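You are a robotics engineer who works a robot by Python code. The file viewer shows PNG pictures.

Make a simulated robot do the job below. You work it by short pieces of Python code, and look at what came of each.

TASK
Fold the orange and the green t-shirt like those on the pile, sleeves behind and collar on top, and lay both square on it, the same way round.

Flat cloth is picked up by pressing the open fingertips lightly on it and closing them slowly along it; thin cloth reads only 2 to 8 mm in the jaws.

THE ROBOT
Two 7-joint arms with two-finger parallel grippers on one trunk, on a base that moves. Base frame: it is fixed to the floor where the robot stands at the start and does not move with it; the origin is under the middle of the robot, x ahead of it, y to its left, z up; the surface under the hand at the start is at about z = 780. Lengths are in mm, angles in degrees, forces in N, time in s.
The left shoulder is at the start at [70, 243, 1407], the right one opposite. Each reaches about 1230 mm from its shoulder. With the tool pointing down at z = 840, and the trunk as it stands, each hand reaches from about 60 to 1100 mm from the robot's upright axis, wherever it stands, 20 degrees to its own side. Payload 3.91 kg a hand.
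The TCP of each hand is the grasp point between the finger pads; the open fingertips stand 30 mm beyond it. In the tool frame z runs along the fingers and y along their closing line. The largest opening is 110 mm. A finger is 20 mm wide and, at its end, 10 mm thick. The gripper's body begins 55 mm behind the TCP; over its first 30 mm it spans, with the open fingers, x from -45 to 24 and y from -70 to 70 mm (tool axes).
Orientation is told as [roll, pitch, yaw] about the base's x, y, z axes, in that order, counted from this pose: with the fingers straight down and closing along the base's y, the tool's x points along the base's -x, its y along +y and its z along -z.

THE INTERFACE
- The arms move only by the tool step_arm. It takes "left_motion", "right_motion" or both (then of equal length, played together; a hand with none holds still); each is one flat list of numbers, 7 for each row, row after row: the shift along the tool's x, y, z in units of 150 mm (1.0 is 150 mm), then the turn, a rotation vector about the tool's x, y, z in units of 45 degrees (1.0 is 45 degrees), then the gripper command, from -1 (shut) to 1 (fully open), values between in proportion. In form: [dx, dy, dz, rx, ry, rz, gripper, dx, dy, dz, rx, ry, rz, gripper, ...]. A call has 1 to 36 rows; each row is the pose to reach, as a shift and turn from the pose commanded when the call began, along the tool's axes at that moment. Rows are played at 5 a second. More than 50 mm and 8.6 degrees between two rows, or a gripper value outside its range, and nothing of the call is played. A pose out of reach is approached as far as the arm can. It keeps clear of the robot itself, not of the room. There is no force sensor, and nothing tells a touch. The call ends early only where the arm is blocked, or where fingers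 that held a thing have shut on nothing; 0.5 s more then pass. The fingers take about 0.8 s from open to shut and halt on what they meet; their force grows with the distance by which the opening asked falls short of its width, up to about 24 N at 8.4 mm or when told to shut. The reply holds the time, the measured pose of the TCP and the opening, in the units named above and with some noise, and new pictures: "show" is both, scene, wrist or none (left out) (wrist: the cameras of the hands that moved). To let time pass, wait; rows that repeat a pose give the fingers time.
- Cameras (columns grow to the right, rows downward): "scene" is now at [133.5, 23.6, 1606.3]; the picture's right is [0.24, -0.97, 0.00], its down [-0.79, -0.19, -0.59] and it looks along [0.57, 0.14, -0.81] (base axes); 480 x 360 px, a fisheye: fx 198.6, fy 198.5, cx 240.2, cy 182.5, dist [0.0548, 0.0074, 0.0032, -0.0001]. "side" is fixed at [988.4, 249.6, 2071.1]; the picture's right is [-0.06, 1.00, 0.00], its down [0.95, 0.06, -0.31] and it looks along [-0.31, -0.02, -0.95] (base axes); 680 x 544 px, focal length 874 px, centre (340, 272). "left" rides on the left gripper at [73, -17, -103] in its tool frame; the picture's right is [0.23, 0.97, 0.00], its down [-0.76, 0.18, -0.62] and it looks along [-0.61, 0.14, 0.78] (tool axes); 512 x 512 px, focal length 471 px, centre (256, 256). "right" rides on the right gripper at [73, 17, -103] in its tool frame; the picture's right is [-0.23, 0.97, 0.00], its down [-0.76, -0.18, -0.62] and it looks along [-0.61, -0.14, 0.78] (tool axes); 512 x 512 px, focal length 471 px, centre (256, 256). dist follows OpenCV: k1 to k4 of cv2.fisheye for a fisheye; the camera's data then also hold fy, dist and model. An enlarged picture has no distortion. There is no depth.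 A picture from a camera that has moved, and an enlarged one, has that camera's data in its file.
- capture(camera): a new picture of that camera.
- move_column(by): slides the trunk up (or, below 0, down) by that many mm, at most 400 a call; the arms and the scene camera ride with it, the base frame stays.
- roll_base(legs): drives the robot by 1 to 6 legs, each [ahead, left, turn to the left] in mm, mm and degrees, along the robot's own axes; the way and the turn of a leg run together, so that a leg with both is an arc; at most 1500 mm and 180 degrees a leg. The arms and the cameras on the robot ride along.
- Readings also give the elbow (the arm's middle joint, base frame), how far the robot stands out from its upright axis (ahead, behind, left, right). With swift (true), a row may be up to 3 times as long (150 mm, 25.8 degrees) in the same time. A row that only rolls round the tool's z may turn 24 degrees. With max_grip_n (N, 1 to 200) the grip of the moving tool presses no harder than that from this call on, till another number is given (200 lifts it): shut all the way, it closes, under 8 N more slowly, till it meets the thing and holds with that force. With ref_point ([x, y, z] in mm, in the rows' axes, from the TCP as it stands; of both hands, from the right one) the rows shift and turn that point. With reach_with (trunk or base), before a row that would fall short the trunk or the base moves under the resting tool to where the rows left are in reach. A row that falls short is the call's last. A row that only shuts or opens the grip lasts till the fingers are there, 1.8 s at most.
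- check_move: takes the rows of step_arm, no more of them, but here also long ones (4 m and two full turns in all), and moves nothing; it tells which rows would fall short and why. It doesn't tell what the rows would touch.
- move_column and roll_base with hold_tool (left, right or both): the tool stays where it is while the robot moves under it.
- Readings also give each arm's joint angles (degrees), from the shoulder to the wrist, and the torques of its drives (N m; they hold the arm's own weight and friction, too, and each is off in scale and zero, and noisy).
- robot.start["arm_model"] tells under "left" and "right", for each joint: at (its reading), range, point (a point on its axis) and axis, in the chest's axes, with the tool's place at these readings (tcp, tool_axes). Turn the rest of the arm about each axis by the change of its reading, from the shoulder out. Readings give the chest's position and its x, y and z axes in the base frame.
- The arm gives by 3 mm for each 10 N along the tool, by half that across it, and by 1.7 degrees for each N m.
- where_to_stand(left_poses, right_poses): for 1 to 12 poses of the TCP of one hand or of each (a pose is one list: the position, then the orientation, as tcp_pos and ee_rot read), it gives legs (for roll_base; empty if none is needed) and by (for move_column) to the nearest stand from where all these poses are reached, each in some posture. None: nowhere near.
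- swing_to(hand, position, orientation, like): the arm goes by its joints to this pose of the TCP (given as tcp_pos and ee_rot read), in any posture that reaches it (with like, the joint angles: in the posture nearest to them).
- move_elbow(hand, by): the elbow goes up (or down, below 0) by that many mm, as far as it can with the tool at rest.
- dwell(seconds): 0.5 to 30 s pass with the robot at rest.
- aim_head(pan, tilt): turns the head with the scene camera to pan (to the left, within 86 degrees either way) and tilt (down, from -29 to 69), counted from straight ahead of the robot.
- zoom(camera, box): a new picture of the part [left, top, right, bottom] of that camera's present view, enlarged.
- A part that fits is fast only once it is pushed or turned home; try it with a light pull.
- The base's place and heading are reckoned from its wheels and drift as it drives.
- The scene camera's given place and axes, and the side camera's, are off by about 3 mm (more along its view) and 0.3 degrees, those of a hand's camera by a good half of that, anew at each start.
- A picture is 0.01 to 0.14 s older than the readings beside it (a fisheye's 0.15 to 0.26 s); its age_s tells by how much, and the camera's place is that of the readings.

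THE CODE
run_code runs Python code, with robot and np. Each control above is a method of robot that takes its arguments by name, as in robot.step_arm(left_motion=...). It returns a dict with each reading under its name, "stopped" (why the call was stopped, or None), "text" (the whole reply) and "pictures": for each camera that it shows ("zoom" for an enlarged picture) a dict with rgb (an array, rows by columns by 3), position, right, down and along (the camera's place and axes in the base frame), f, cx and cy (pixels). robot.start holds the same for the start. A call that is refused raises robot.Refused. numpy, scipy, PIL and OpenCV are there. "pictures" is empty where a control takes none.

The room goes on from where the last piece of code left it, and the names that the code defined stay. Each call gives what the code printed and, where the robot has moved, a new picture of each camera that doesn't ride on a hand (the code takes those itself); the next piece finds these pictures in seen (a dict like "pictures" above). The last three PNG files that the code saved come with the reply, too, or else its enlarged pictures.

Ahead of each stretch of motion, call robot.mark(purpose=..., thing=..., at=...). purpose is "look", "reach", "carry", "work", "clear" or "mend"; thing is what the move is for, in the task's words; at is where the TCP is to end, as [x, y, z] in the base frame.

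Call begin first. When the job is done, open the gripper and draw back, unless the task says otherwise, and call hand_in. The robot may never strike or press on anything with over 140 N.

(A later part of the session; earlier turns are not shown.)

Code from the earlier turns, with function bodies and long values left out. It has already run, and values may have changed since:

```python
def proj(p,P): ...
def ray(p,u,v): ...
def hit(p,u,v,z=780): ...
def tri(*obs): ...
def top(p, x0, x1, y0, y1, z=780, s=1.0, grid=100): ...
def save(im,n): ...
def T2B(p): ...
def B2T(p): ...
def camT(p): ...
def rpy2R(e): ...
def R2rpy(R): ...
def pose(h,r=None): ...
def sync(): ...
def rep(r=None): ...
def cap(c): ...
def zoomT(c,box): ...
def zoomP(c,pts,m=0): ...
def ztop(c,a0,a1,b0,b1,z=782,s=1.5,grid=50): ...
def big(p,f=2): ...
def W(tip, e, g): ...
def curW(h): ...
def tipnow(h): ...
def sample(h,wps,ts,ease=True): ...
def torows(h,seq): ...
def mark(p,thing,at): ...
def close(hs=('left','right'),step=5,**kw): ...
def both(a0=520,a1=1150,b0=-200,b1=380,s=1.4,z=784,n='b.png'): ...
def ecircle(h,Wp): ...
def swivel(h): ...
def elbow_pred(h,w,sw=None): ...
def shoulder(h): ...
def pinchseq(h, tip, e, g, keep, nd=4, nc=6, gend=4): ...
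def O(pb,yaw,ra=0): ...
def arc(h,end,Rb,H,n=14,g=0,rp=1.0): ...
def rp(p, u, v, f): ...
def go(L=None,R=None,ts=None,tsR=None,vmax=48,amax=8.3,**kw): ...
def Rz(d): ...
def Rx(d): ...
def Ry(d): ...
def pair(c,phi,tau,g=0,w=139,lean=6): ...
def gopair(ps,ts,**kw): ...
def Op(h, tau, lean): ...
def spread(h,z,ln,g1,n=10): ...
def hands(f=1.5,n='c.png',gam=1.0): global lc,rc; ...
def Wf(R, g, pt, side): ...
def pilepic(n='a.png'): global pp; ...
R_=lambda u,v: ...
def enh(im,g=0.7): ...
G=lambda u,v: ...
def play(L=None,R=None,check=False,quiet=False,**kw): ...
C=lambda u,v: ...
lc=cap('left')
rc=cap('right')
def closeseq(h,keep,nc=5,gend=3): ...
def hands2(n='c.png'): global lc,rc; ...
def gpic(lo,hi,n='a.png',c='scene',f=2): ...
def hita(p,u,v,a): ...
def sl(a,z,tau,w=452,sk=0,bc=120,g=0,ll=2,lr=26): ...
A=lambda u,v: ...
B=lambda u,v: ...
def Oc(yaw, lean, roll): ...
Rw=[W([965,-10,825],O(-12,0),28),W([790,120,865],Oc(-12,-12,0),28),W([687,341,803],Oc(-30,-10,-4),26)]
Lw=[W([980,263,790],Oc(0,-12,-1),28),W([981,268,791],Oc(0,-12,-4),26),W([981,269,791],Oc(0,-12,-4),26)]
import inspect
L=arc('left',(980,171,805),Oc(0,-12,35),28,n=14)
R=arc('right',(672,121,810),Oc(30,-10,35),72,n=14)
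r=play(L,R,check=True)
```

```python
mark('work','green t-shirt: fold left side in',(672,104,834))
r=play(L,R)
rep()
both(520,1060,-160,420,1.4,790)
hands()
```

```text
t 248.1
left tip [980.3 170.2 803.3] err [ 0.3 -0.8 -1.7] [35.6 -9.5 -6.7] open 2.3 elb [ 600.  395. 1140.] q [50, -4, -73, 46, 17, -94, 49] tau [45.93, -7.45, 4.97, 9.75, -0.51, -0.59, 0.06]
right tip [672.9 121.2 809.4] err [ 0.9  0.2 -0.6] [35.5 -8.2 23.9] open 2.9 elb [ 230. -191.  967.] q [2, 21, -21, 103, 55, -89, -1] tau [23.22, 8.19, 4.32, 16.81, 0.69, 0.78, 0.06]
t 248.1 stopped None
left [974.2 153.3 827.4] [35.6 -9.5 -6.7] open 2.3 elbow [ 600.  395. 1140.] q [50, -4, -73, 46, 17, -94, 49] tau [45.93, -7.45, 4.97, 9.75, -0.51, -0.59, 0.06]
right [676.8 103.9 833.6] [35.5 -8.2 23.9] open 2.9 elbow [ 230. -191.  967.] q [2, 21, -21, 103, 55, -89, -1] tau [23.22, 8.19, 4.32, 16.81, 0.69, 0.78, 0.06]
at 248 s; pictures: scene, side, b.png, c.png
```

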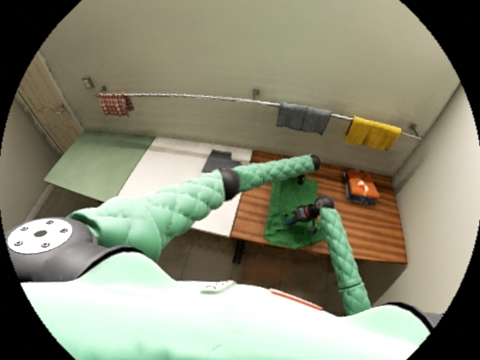

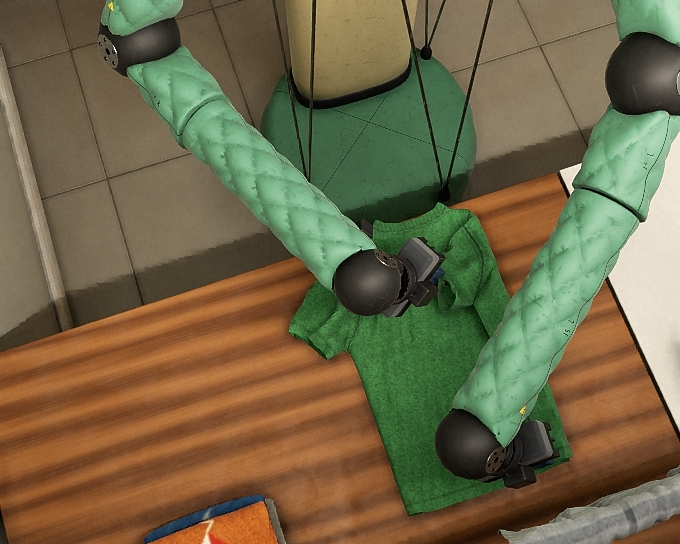

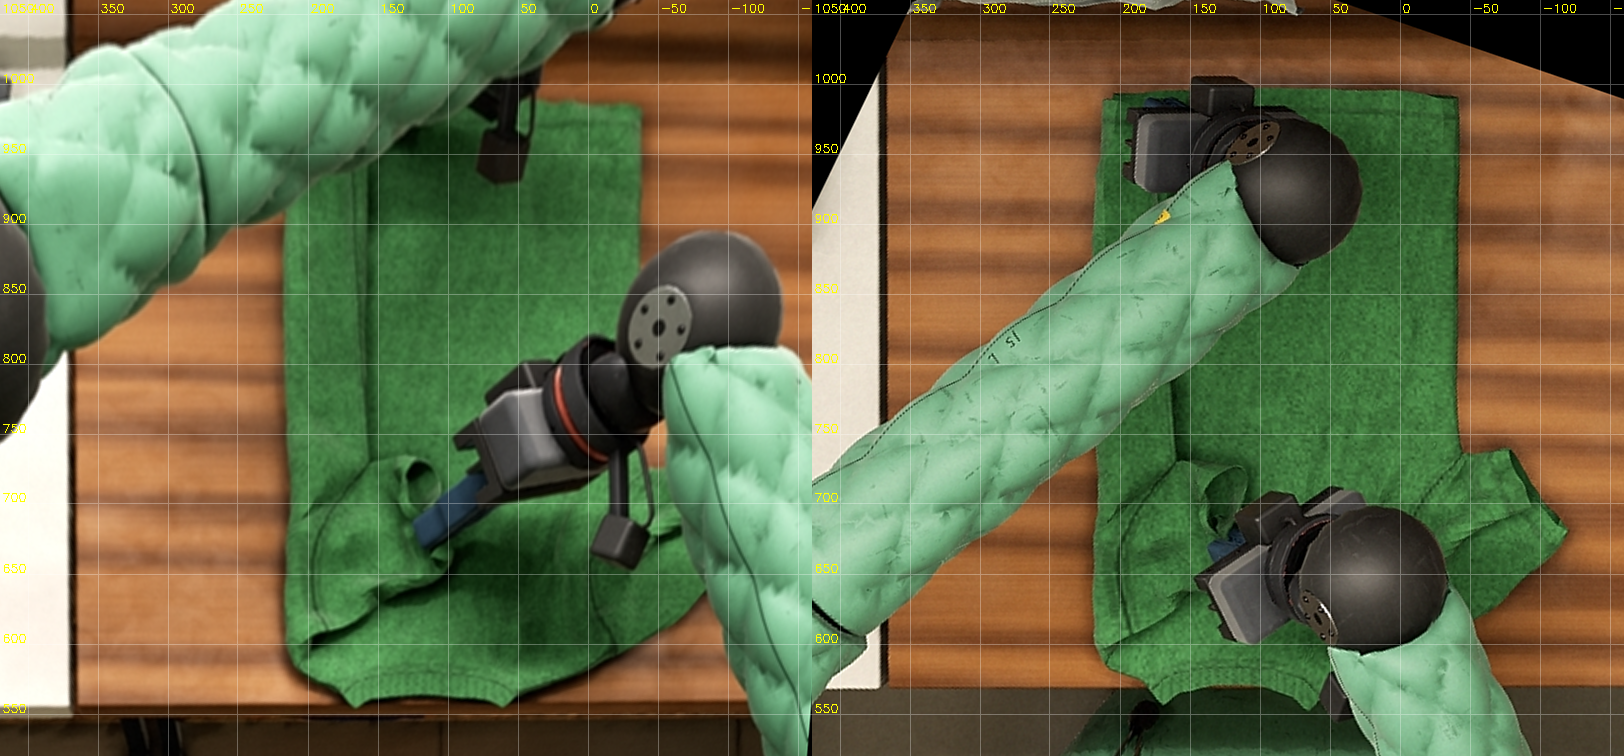

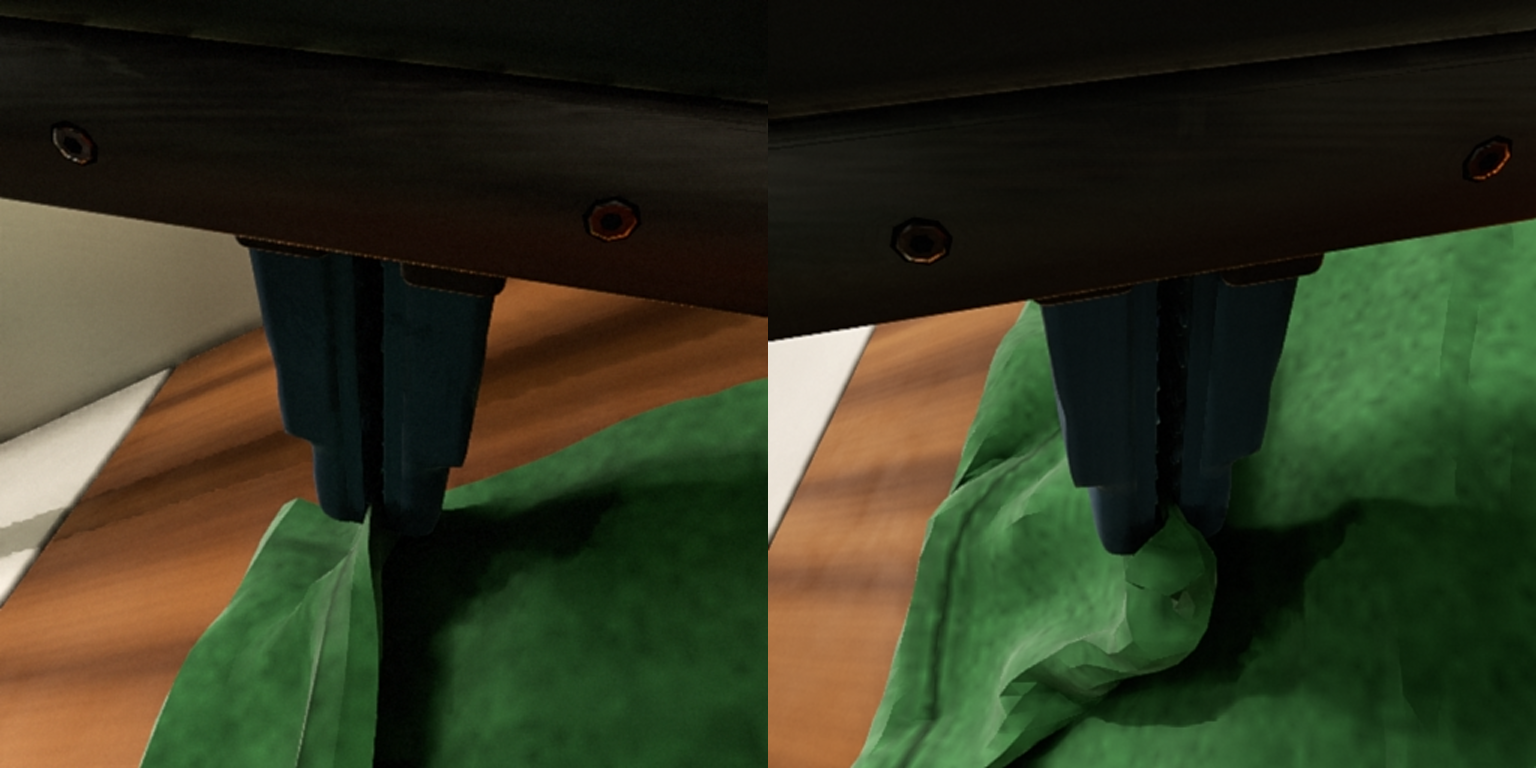

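```python
mark('work','green t-shirt: draw left flap home',(675,80,824))
r=go([W((980,160,797),Oc(0,-12,40),0)],[W((671,98,800),Oc(30,-10,40),0)],[4])
rep()
both(520,1060,-160,420,1.4,790)
```

```text
t 249.4
left tip [980.7 160.1 795.3] err [ 0.7  0.1 -1.7] [40.8 -9.  -7.9] open 2.3 elb [ 597.  354. 1149.] q [51, -8, -76, 38, 15, -94, 49] tau [46.05, -8.63, 2.59, 8.34, -0.67, -0.67, 0.19]
right tip [672.4  98.1 798.8] err [ 1.4  0.1 -1.2] [40.6 -7.6 23.4] open 2.9 elb [ 227. -199.  970.] q [2, 21, -18, 100, 61, -89, -5] tau [23.37, 10.61, 4.2, 15.48, 0.67, 0.78, -0.07]
t 249.4 stopped None
left [974.5 141.2 817.7] [40.8 -9.  -7.9] open 2.3 elbow [ 597.  354. 1149.] q [51, -8, -76, 38, 15, -94, 49] tau [46.05, -8.63, 2.59, 8.34, -0.67, -0.67, 0.19]
right [677.4  79.  821.4] [40.6 -7.6 23.4] open 2.9 elbow [ 227. -199.  970.] q [2, 21, -18, 100, 61, -89, -5] tau [23.37, 10.61, 4.2, 15.48, 0.67, 0.78, -0.07]
at 250 s; pictures: scene, side, b.png
```

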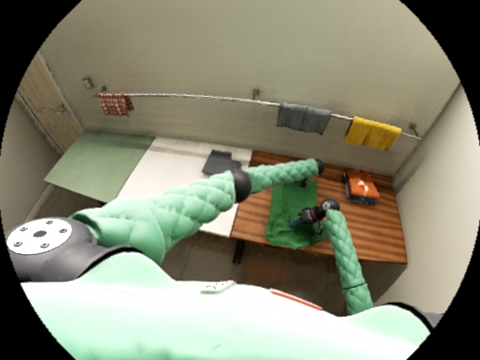

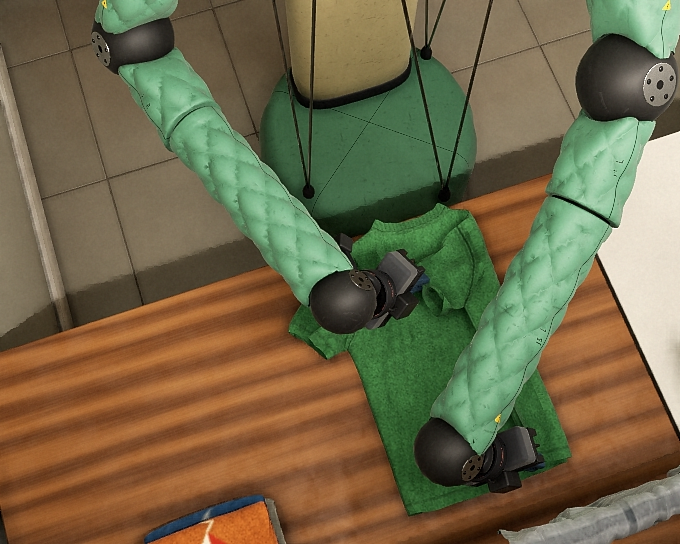

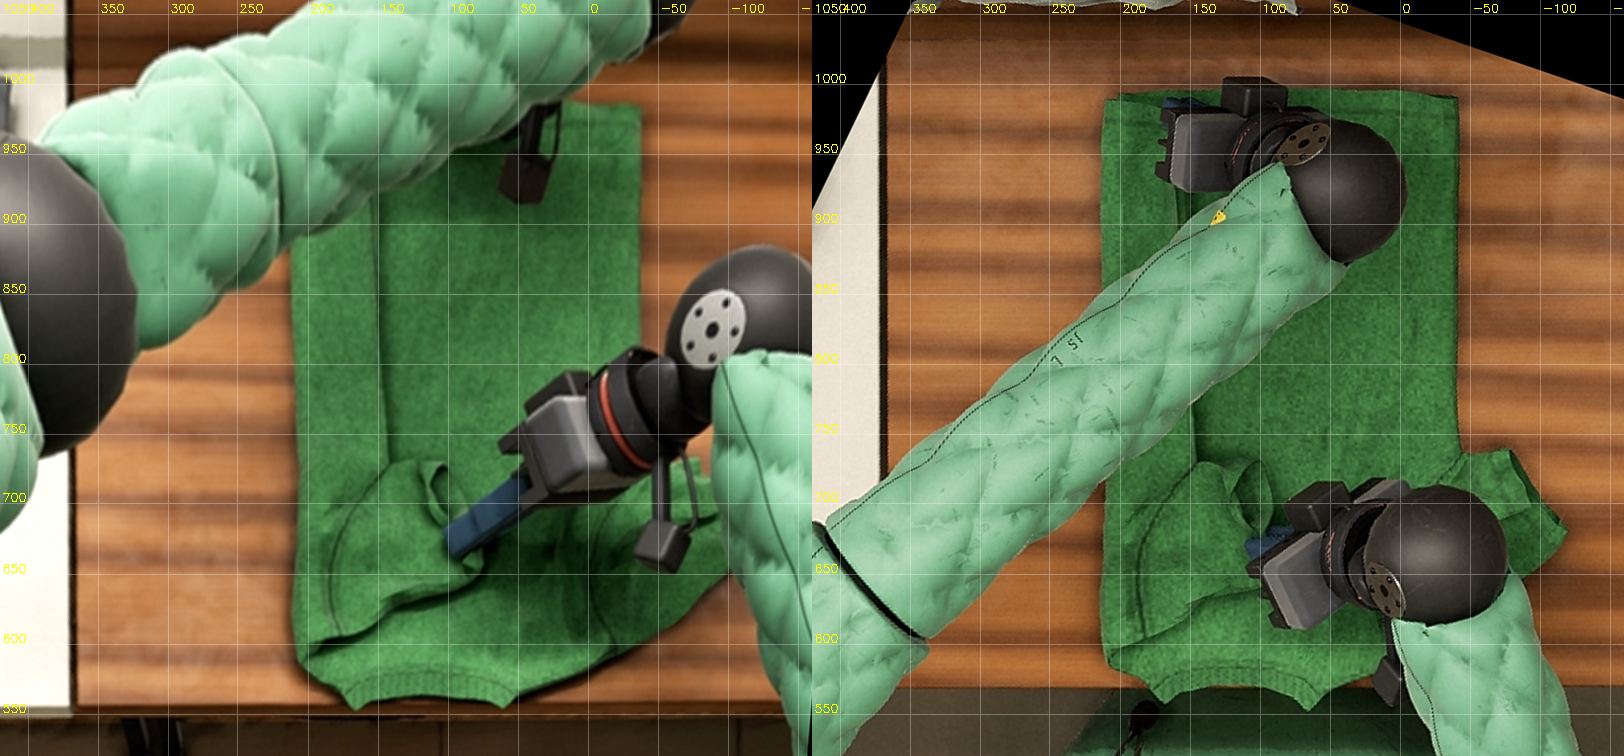

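```python
mark('work','green t-shirt: lay left flap down',(675,72,822))
r=go([W((980,153,797),Oc(0,-12,40),0),W((980,154,802),Oc(0,-12,40),17),W((980,150,802),Oc(0,-12,40),18)],
     [W((671,91,799),Oc(30,-10,40),0),W((670,92,804),Oc(30,-10,40),17),W((671,88,804),Oc(30,-10,40),18)],[2,2,1])
mark('reach','green t-shirt: right hem corner and right sleeve',(695,-95,850))
Lw=[W((980,112,804),Oc(0,-12,38),20),W((981,40,825),Oc(0,-14,22),26),W((981,-28,812),Oc(0,-14,4),26)]
Rw=[W((676,52,807),Oc(30,-10,38),20),W((686,-20,835),Oc(30,-10,22),28),W((698,-88,825),Oc(32,-10,4),28)]
go(Lw,Rw,[2,3,4],check=True)
r=go(Lw,Rw,[2,3,4])
rep()
both(520,1060,-160,420,1.4,786)
hands()
```

```text
Traceback (most recent call last):
  File "code82", line 3, in <module>
    r=go([W((980,153,797),Oc(0,-12,40),0),W((980,154,802),Oc(0,-12,40),17),W((980,150,802),Oc(0,-12,40),18)],
  File "code34", line 6, in go
    sl=sample('left',L,f(ts)) if L else None; sr=sample('right',R,f(tsR)) if R else None
       ~~~~~~^^^^^^^^^^^^^^^^
  File "code9", line 15, in sample
    f=PchipInterpolator(t,Y,axis=0)
ValueError: `x` must be strictly increasing sequence.
at 250 s; pictures: none, as the robot has not moved
```

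```python
mark('work','green t-shirt: lay left flap down',(675,72,822))
r=go([W((980,153,797),Oc(0,-12,40),0),W((980,154,802),Oc(0,-12,40),17),W((980,150,802),Oc(0,-12,40),18)],
     [W((671,91,799),Oc(30,-10,40),0),W((670,92,804),Oc(30,-10,40),17),W((671,88,804),Oc(30,-10,40),18)],[2,4,5])
mark('reach','green t-shirt: right hem corner and right sleeve',(695,-95,850))
Lw=[W((980,112,804),Oc(0,-12,38),20),W((981,40,825),Oc(0,-14,22),26),W((981,-28,812),Oc(0,-14,4),26)]
Rw=[W((676,52,807),Oc(30,-10,38),20),W((686,-20,835),Oc(30,-10,22),28),W((698,-88,825),Oc(32,-10,4),28)]
go(Lw,Rw,[2,5,9],check=True)
r=go(Lw,Rw,[2,5,9])
rep()
both(520,1060,-160,420,1.4,786)
hands()
```

```text
t 251.2
left tip [980.5 149.5 800.5] err [ 0.5 -0.5 -1.5] [40.5 -9.  -7.9] open 17.7 elb [ 597.  347. 1152.] q [51, -9, -75, 38, 15, -94, 49] tau [47.51, -9.69, 2.26, 7.95, -0.48, -0.53, 0.18]
right tip [671.5  87.6 802.6] err [ 0.5 -0.4 -1.4] [40.3 -7.5 23.5] open 17.9 elb [ 225. -206.  972.] q [2, 22, -18, 100, 62, -90, -5] tau [24.11, 7.96, 4.02, 15.53, 0.82, 0.81, 0.07]
left rows 9 max step 25.4 mm 6.3 deg
right rows 9 max step 27.6 mm 6.3 deg
every row is in reach
t 253.4
left tip [981.2 -28.7 810. ] err [ 0.2 -0.7 -2. ] [  4.3 -13.8  -1.3] open 24.7 elb [ 584.  312. 1151.] q [49, -13, -63, 40, 24, -73, 52] tau [44.74, -15.57, 2.52, 12.45, -0.43, -0.17, 0.21]
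right tip [698.4 -87.9 823.6] err [ 0.4  0.1 -1.4] [ 4.2 -9.9 31.3] open 28.9 elb [ 210. -321. 1032.] q [0, 36, -19, 110, 38, -85, -5] tau [21.93, 21.52, 7.76, 12.54, 0.0, 1.02, -0.08]
t 253.4 stopped None
left [974.  -30.8 839.1] [  4.3 -13.8  -1.3] open 24.7 elbow [ 584.  312. 1151.] q [49, -13, -63, 40, 24, -73, 52] tau [44.74, -15.57, 2.52, 12.45, -0.43, -0.17, 0.21]
right [695.2 -92.4 853.1] [ 4.2 -9.9 31.3] open 28.9 elbow [ 210. -321. 1032.] q [0, 36, -19, 110, 38, -85, -5] tau [21.93, 21.52, 7.76, 12.54, 0.0, 1.02, -0.08]
at 253 s; pictures: scene, side, b.png, c.png
```

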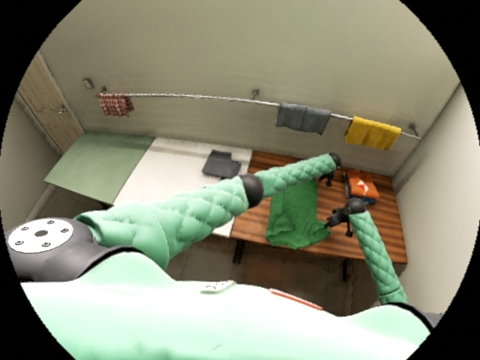

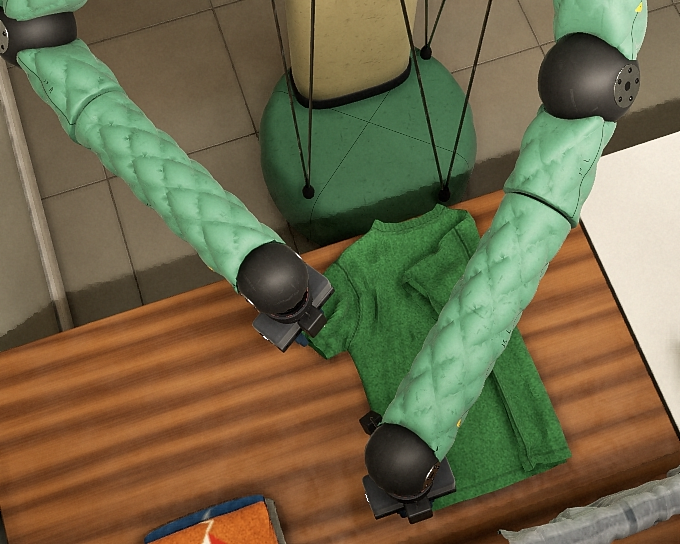

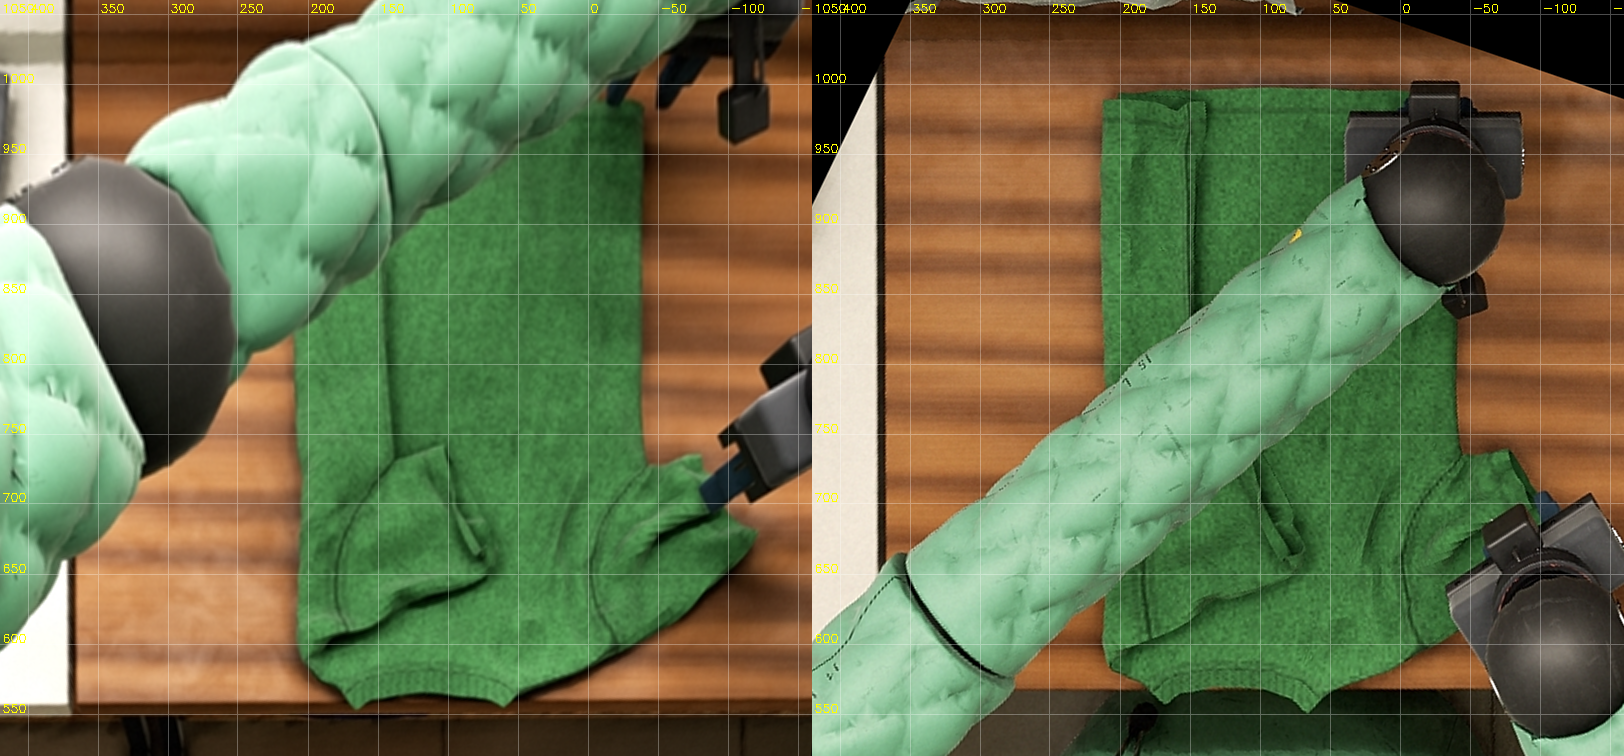

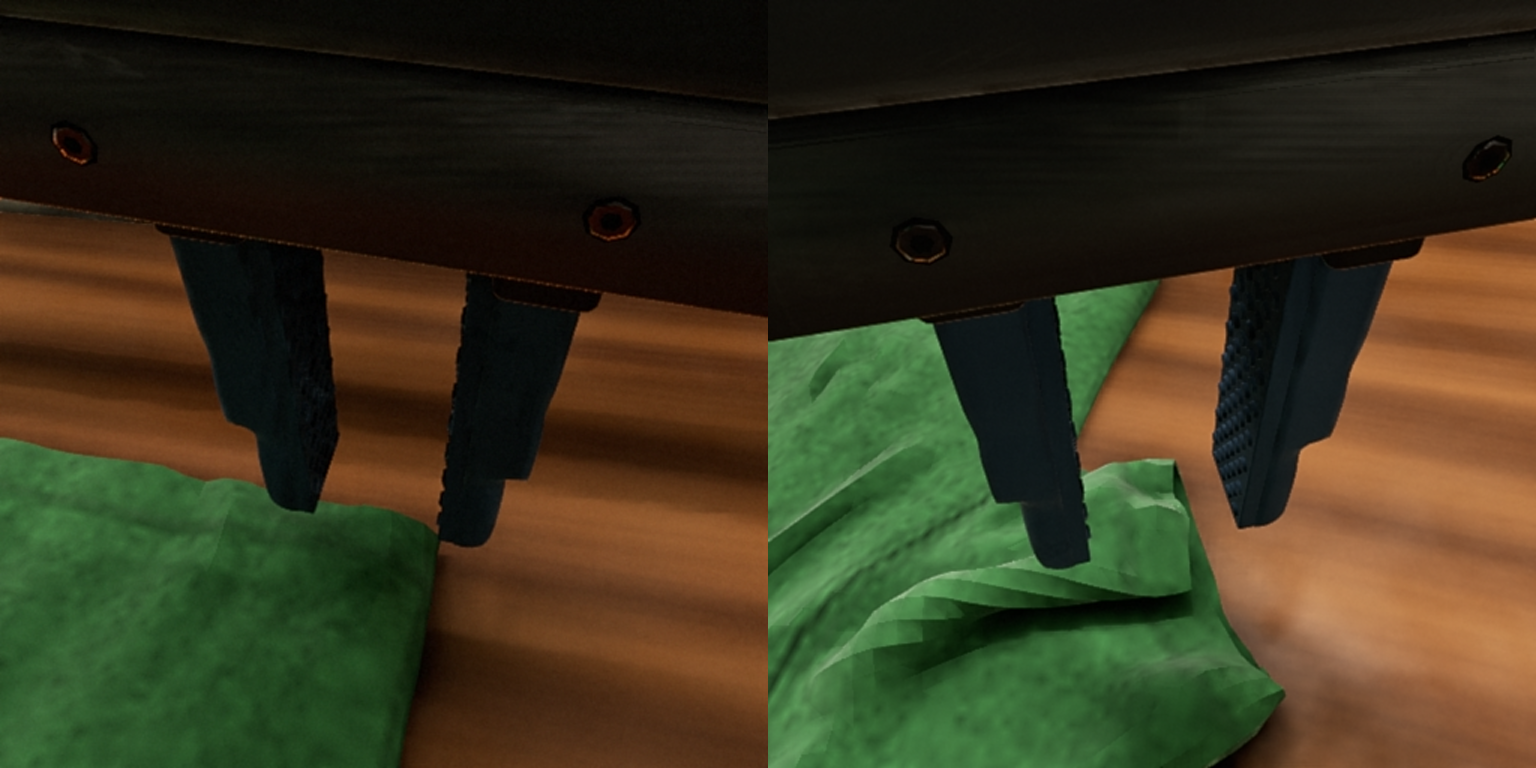

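```python
A=top(lc,930,1030,-80,20,783,6)
B=top(rc,630,750,-150,-30,783,5)
save(np.hstack([A,B]),'a.png')
```

```text
at 253 s; pictures: a.png
```

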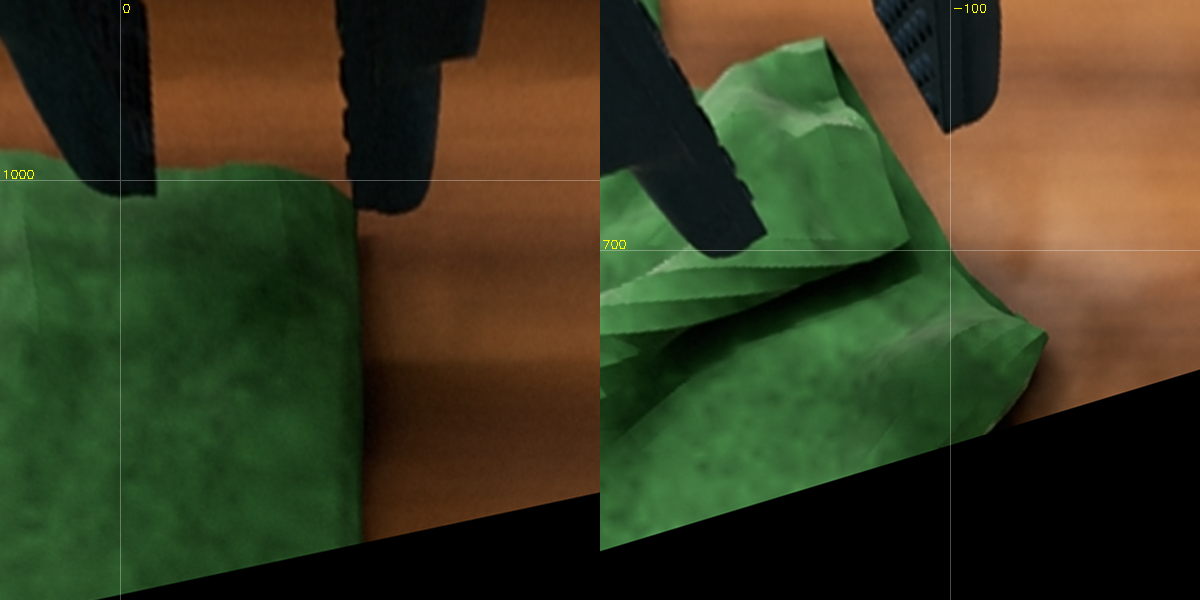

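```python
mark('reach','green t-shirt: pinch right hem corner and right sleeve',(685,-83,812))
L=pinchseq('left',(981,-29,783.2),Oc(0,-13,4),27,(0,1,0),nd=4,nc=6)
R=pinchseq('right',(691,-93,782.5),Oc(33,-10,4),32,(-0.545,0.839,0),nd=4,nc=6)
r=play(L,R)
rep()
hands()
both(520,1060,-160,420,1.4,786)
```

```text
t 261.0
left tip [981.8 -18.7 783.8] err [ 0.8 -1.2  0.6] [  3.9 -12.9  -1. ] open 2.6 elb [ 580.  302. 1151.] q [49, -14, -62, 35, 25, -70, 50] tau [41.78, -11.01, 0.11, 10.24, -0.29, -0.04, 0.13]
right tip [684.5 -81.6 783.1] err [ 1.1 -0.3  0.6] [  4.3 -10.   32.2] open 6.2 elb [ 195. -311. 1025.] q [-2, 35, -20, 107, 37, -82, -7] tau [17.53, 19.33, 5.5, 13.03, 0.21, 0.63, 0.0]
t 261.0 stopped None
left [975.1 -20.6 813. ] [  3.9 -12.9  -1. ] open 2.6 elbow [ 580.  302. 1151.] q [49, -14, -62, 35, 25, -70, 50] tau [41.78, -11.01, 0.11, 10.24, -0.29, -0.04, 0.13]
right [681.3 -86.2 812.6] [  4.3 -10.   32.2] open 6.2 elbow [ 195. -311. 1025.] q [-2, 35, -20, 107, 37, -82, -7] tau [17.53, 19.33, 5.5, 13.03, 0.21, 0.63, 0.0]
at 261 s; pictures: scene, side, c.png, b.png
```

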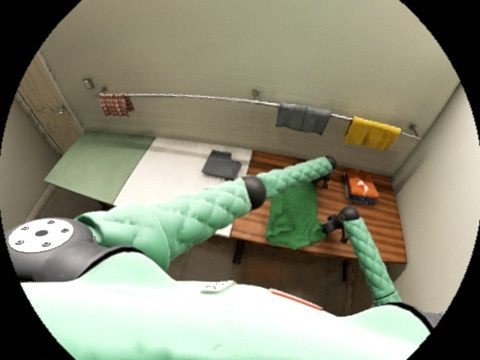

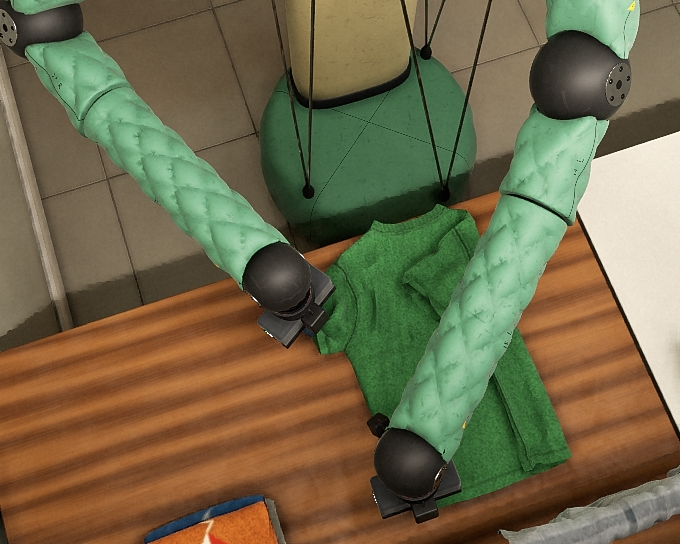

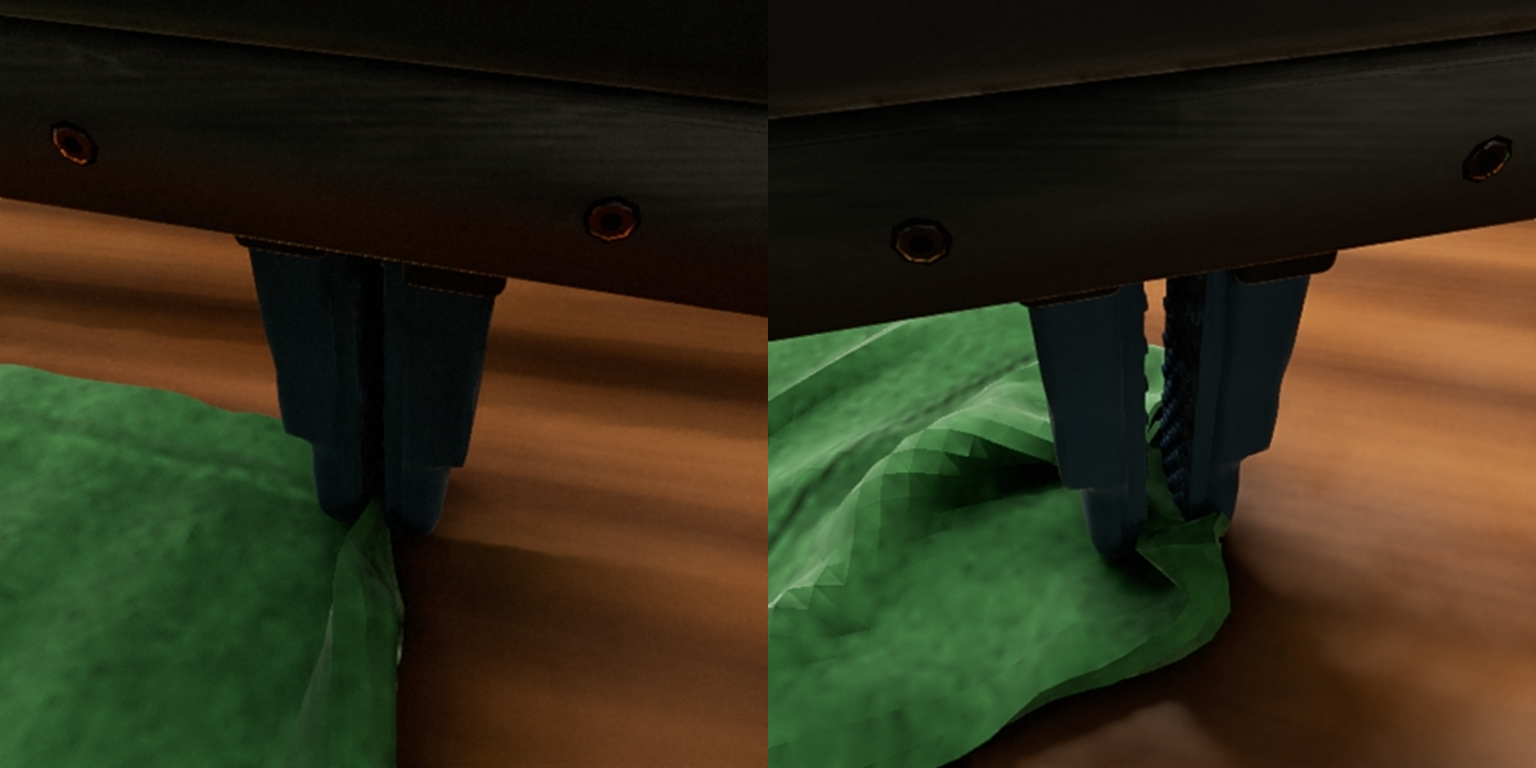

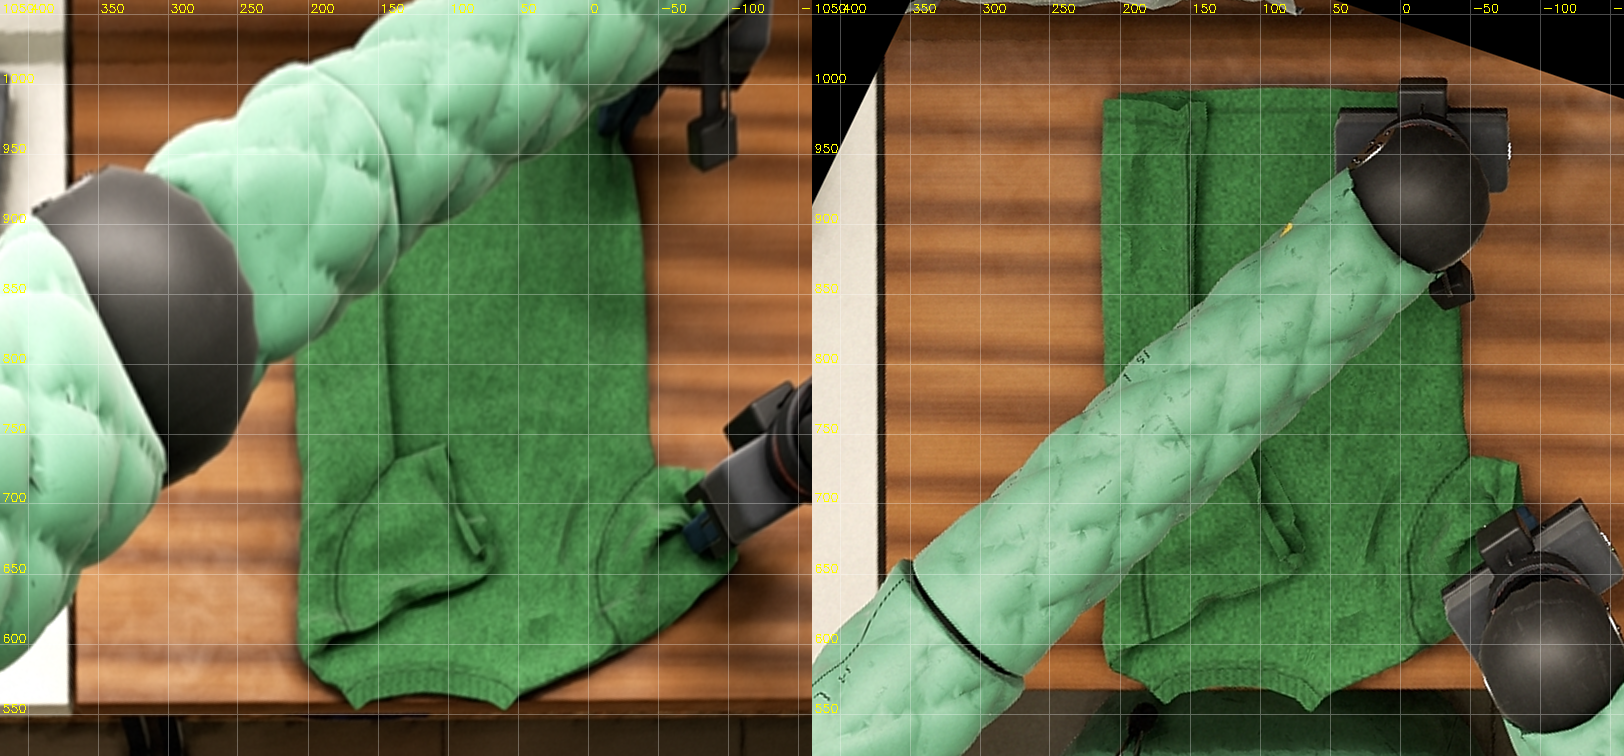

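```python
L=arc('left',(981,80,805),Oc(0,-12,-35),28,n=14)
R=arc('right',(682,128,818),Oc(-28,-10,-35),72,n=14)
play(L,R,check=True)
for s in R[3::3]+[R[-1]]:
    w=s[0]-220*s[1][:,2]; print(np.round(w))
for s in L[3::3]+[L[-1]]:
    w=s[0]-220*s[1][:,2]; print(np.round(w))
```

```text
left rows 14 max step 15.6 mm 3.5 deg
right rows 14 max step 31.8 mm 6.3 deg
every row is in reach
[ 655.  -42. 1055.]
[ 662.   80. 1084.]
[ 680.  197. 1060.]
[ 701.  250. 1009.]
[707. 256. 995.]
[ 932.   16. 1019.]
[ 933.   89. 1029.]
[ 934.  159. 1015.]
[935. 198. 988.]
[935. 203. 981.]
at 261 s; pictures: scene, side
```

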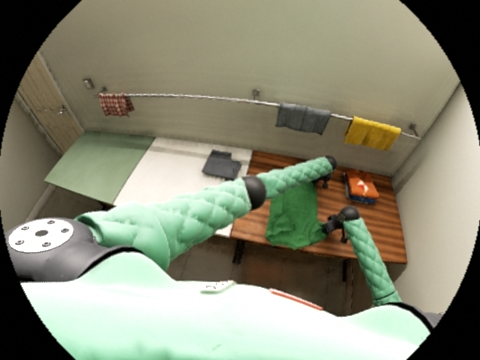

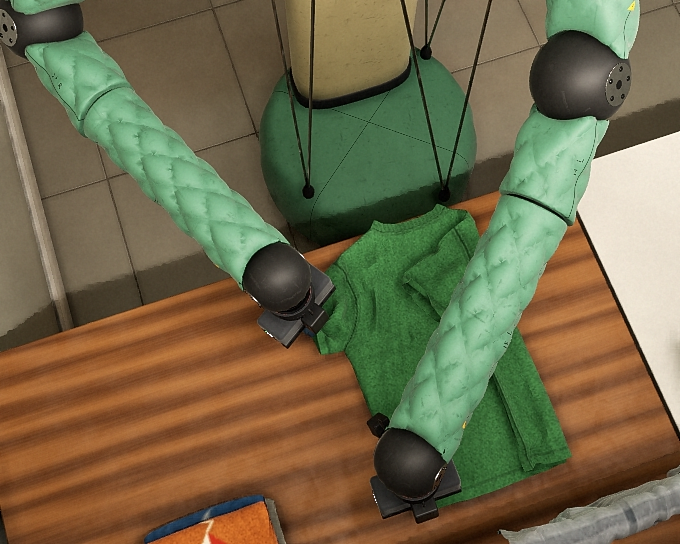

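```python
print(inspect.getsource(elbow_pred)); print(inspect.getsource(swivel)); print(swivel('left'),swivel('right'), shoulder('left'),shoulder('right'))
def segd(p,a,b):
    d=b-a; t=np.clip((p-a)@d/(d@d),0,1); return np.linalg.norm(p-a-t*d)
def wr(tip,R): return np.array(tip,float)-220*R[:,2]
for Ltip,Rtip in [((981,80,805),(682,128,818)),((981,95,797),(682,152,805)),((981,135,805),(682,192,810))]:
  for LR in [Oc(0,-12,-35),Oc(0,-12,-42)]:
    for RR,nm in [(Oc(-28,-10,-35),'a'),(Oc(-28,-25,-30),'b'),(Oc(-20,-25,-30),'c'),(Oc(-25,-30,-30),'d')]:
        wl=wr(Ltip,LR); w=wr(Rtip,RR)
        print(Rtip,nm,np.round(w),[ (np.round(elbow_pred('left',wl,sw)).tolist(), round(segd(w,elbow_pred('left',wl,sw),wl))) for sw in (swivel('left'),)])
```

```text
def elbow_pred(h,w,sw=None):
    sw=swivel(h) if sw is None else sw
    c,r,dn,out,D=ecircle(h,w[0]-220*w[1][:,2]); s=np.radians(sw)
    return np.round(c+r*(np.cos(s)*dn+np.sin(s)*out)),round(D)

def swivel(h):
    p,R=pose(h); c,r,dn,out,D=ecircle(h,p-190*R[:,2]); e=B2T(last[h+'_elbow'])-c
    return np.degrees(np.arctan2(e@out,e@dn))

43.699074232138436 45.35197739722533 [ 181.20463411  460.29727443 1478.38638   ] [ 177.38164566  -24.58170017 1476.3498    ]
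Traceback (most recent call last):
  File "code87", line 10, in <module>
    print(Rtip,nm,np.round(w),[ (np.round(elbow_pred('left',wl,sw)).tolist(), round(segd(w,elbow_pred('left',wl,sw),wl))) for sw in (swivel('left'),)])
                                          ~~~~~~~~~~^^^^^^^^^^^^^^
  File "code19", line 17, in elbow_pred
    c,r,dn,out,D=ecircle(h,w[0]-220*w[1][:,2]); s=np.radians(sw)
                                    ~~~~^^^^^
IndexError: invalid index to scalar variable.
at 261 s; pictures: none, as the robot has not moved
```

```python
for Ltip,Rtip in [((981,80,805),(682,128,818)),((981,95,797),(682,152,805)),((981,135,805),(682,192,810))]:
  for LR in [Oc(0,-12,-35),Oc(0,-12,-42)]:
    for RR,nm in [(Oc(-28,-10,-35),'a'),(Oc(-28,-25,-30),'b'),(Oc(-20,-25,-30),'c'),(Oc(-25,-30,-30),'d')]:
        wl=wr(Ltip,LR); w=wr(Rtip,RR); e,D=elbow_pred('left',(np.array(Ltip,float),LR,0))
        print(Rtip,nm,np.round(w),e,round(segd(w,e,wl)))
```

```text
(682, 128, 818) a [707. 256. 995.] [ 545.  501. 1079.] 101
(682, 128, 818) b [647. 260. 991.] [ 545.  501. 1079.] 137
(682, 128, 818) c [629. 253. 991.] [ 545.  501. 1079.] 153
(682, 128, 818) d [623. 261. 983.] [ 545.  501. 1079.] 154
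(682, 128, 818) a [707. 256. 995.] [ 539.  509. 1074.] 109
(682, 128, 818) b [647. 260. 991.] [ 539.  509. 1074.] 143
(682, 128, 818) c [629. 253. 991.] [ 539.  509. 1074.] 158
(682, 128, 818) d [623. 261. 983.] [ 539.  509. 1074.] 158
(682, 152, 805) a [707. 280. 982.] [ 541.  508. 1076.] 93
(682, 152, 805) b [647. 284. 978.] [ 541.  508. 1076.] 129
(682, 152, 805) c [629. 277. 978.] [ 541.  508. 1076.] 144
(682, 152, 805) d [623. 285. 970.] [ 541.  508. 1076.] 146
(682, 152, 805) a [707. 280. 982.] [ 535.  516. 1072.] 100
(682, 152, 805) b [647. 284. 978.] [ 535.  516. 1072.] 134
(682, 152, 805) c [629. 277. 978.] [ 535.  516. 1072.] 149
(682, 152, 805) d [623. 285. 970.] [ 535.  516. 1072.] 150
(682, 192, 810) a [707. 320. 987.] [ 531.  538. 1071.] 87
(682, 192, 810) b [647. 324. 983.] [ 531.  538. 1071.] 120
(682, 192, 810) c [629. 317. 983.] [ 531.  538. 1071.] 135
(682, 192, 810) d [623. 325. 975.] [ 531.  538. 1071.] 137
(682, 192, 810) a [707. 320. 987.] [ 524.  545. 1067.] 93
(682, 192, 810) b [647. 324. 983.] [ 524.  545. 1067.] 125
(682, 192, 810) c [629. 317. 983.] [ 524.  545. 1067.] 140
(682, 192, 810) d [623. 325. 975.] [ 524.  545. 1067.] 140
at 261 s; pictures: none, as the robot has not moved
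```

```python
L=arc('left',(981,80,805),Oc(0,-12,-37),28,n=14)
R=arc('right',(682,128,818),Oc(-22,-27,-30),72,n=14)
play(L,R,check=True)
mark('work','green t-shirt: fold right side in',(675,145,841))
r=play(L,R)
rep()
both(520,1060,-160,420,1.4,790)
hands()
```

```text
left rows 14 max step 15.7 mm 3.6 deg
right rows 14 max step 31.7 mm 5.6 deg
every row is in reach
t 264.9
left tip [981.6  79.1 804.3] err [ 0.6 -0.9 -0.7] [-37.6  -9.5   7.3] open 2.6 elb [ 520.  490. 1054.] q [36, 5, -46, 61, 53, -54, 32] tau [40.91, -3.38, 2.16, 13.95, 0.31, 0.52, 0.09]
right tip [682.9 127.4 816.8] err [ 0.9 -0.6 -1.2] [-32.9 -23.3  -7.7] open 3.6 elb [240. -67. 941.] q [4, 8, -40, 103, -32, -108, 46] tau [19.34, -8.71, -0.48, 15.36, -0.83, 0.59, 0.05]
t 264.9 stopped None
left [975.4  96.8 827.7] [-37.6  -9.5   7.3] open 2.6 elbow [ 520.  490. 1054.] q [36, 5, -46, 61, 53, -54, 32] tau [40.91, -3.38, 2.16, 13.95, 0.31, 0.52, 0.09]
right [675.2 144.8 839.9] [-32.9 -23.3  -7.7] open 3.6 elbow [240. -67. 941.] q [4, 8, -40, 103, -32, -108, 46] tau [19.34, -8.71, -0.48, 15.36, -0.83, 0.59, 0.05]
at 265 s; pictures: scene, side, b.png, c.png
```

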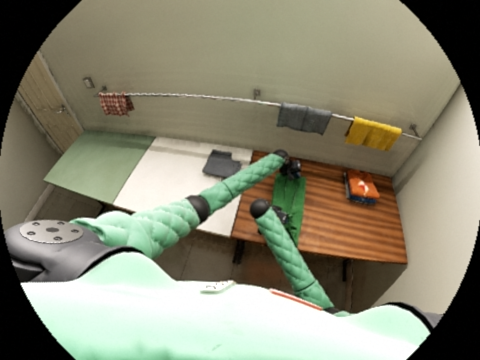

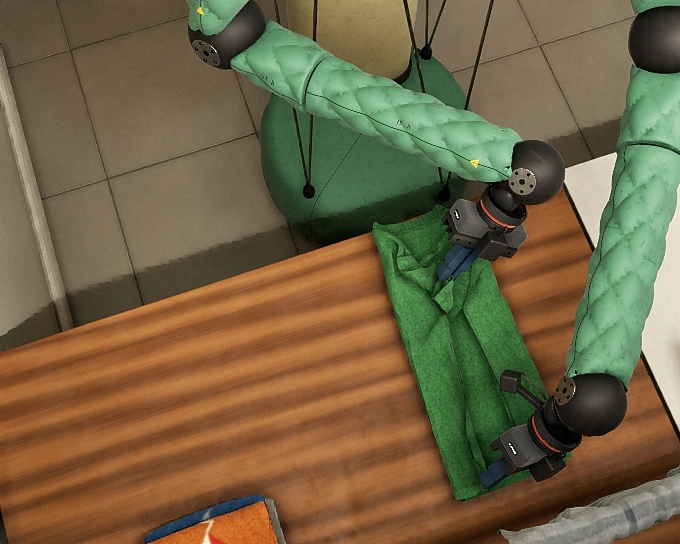

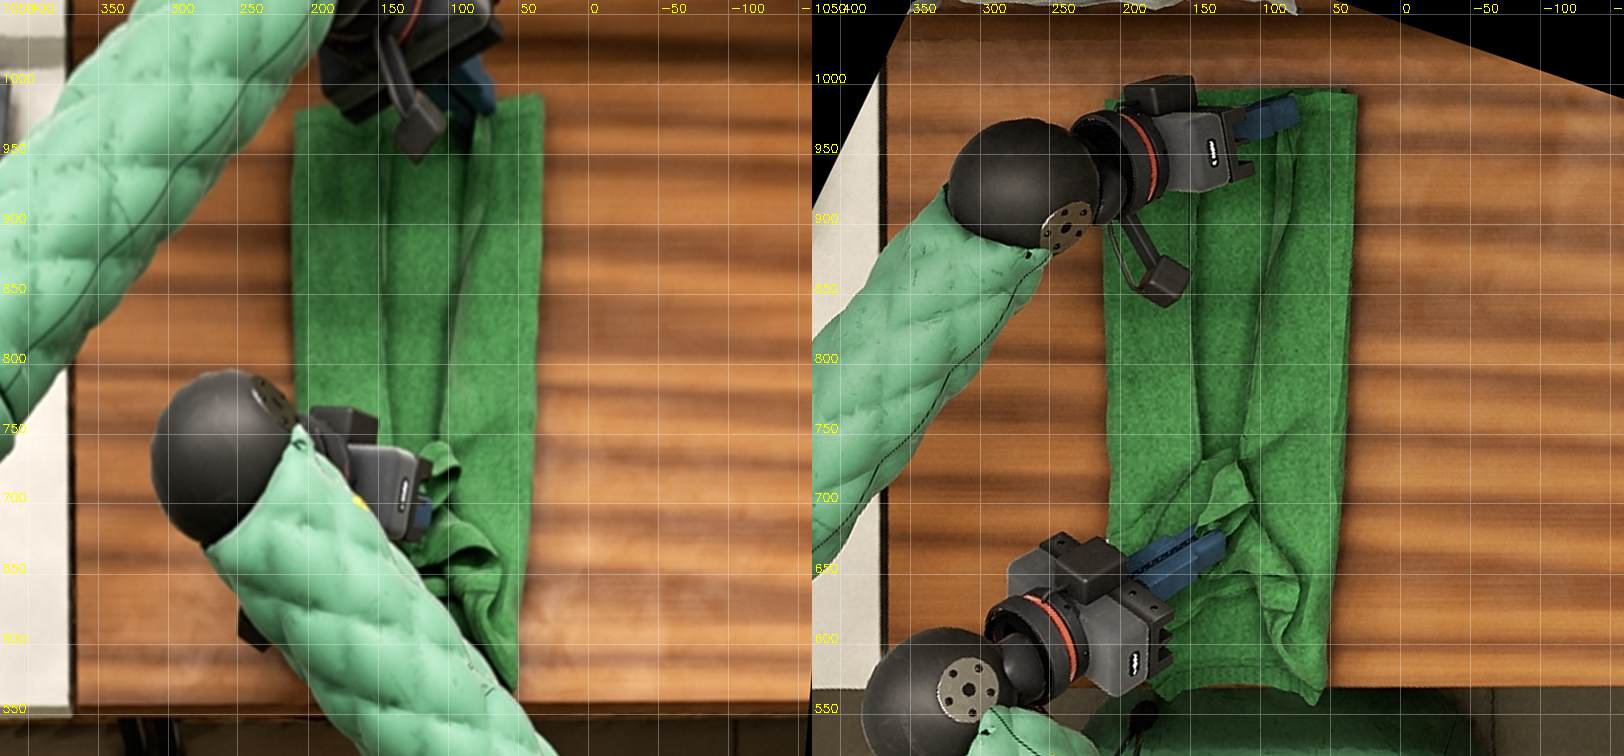

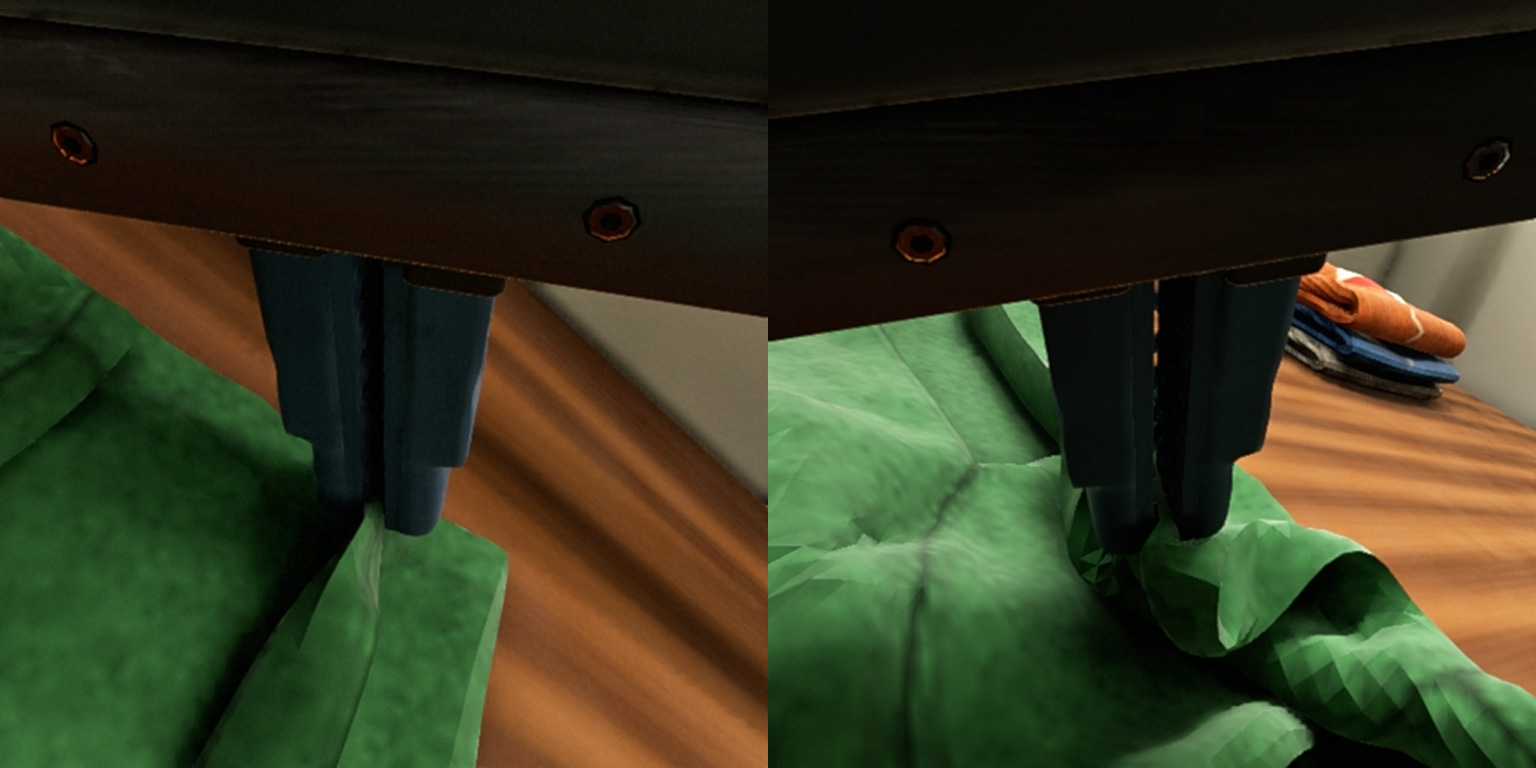

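```python
both(530,800,-20,240,3,790)
```

```text
at 265 s; pictures: b.png
```

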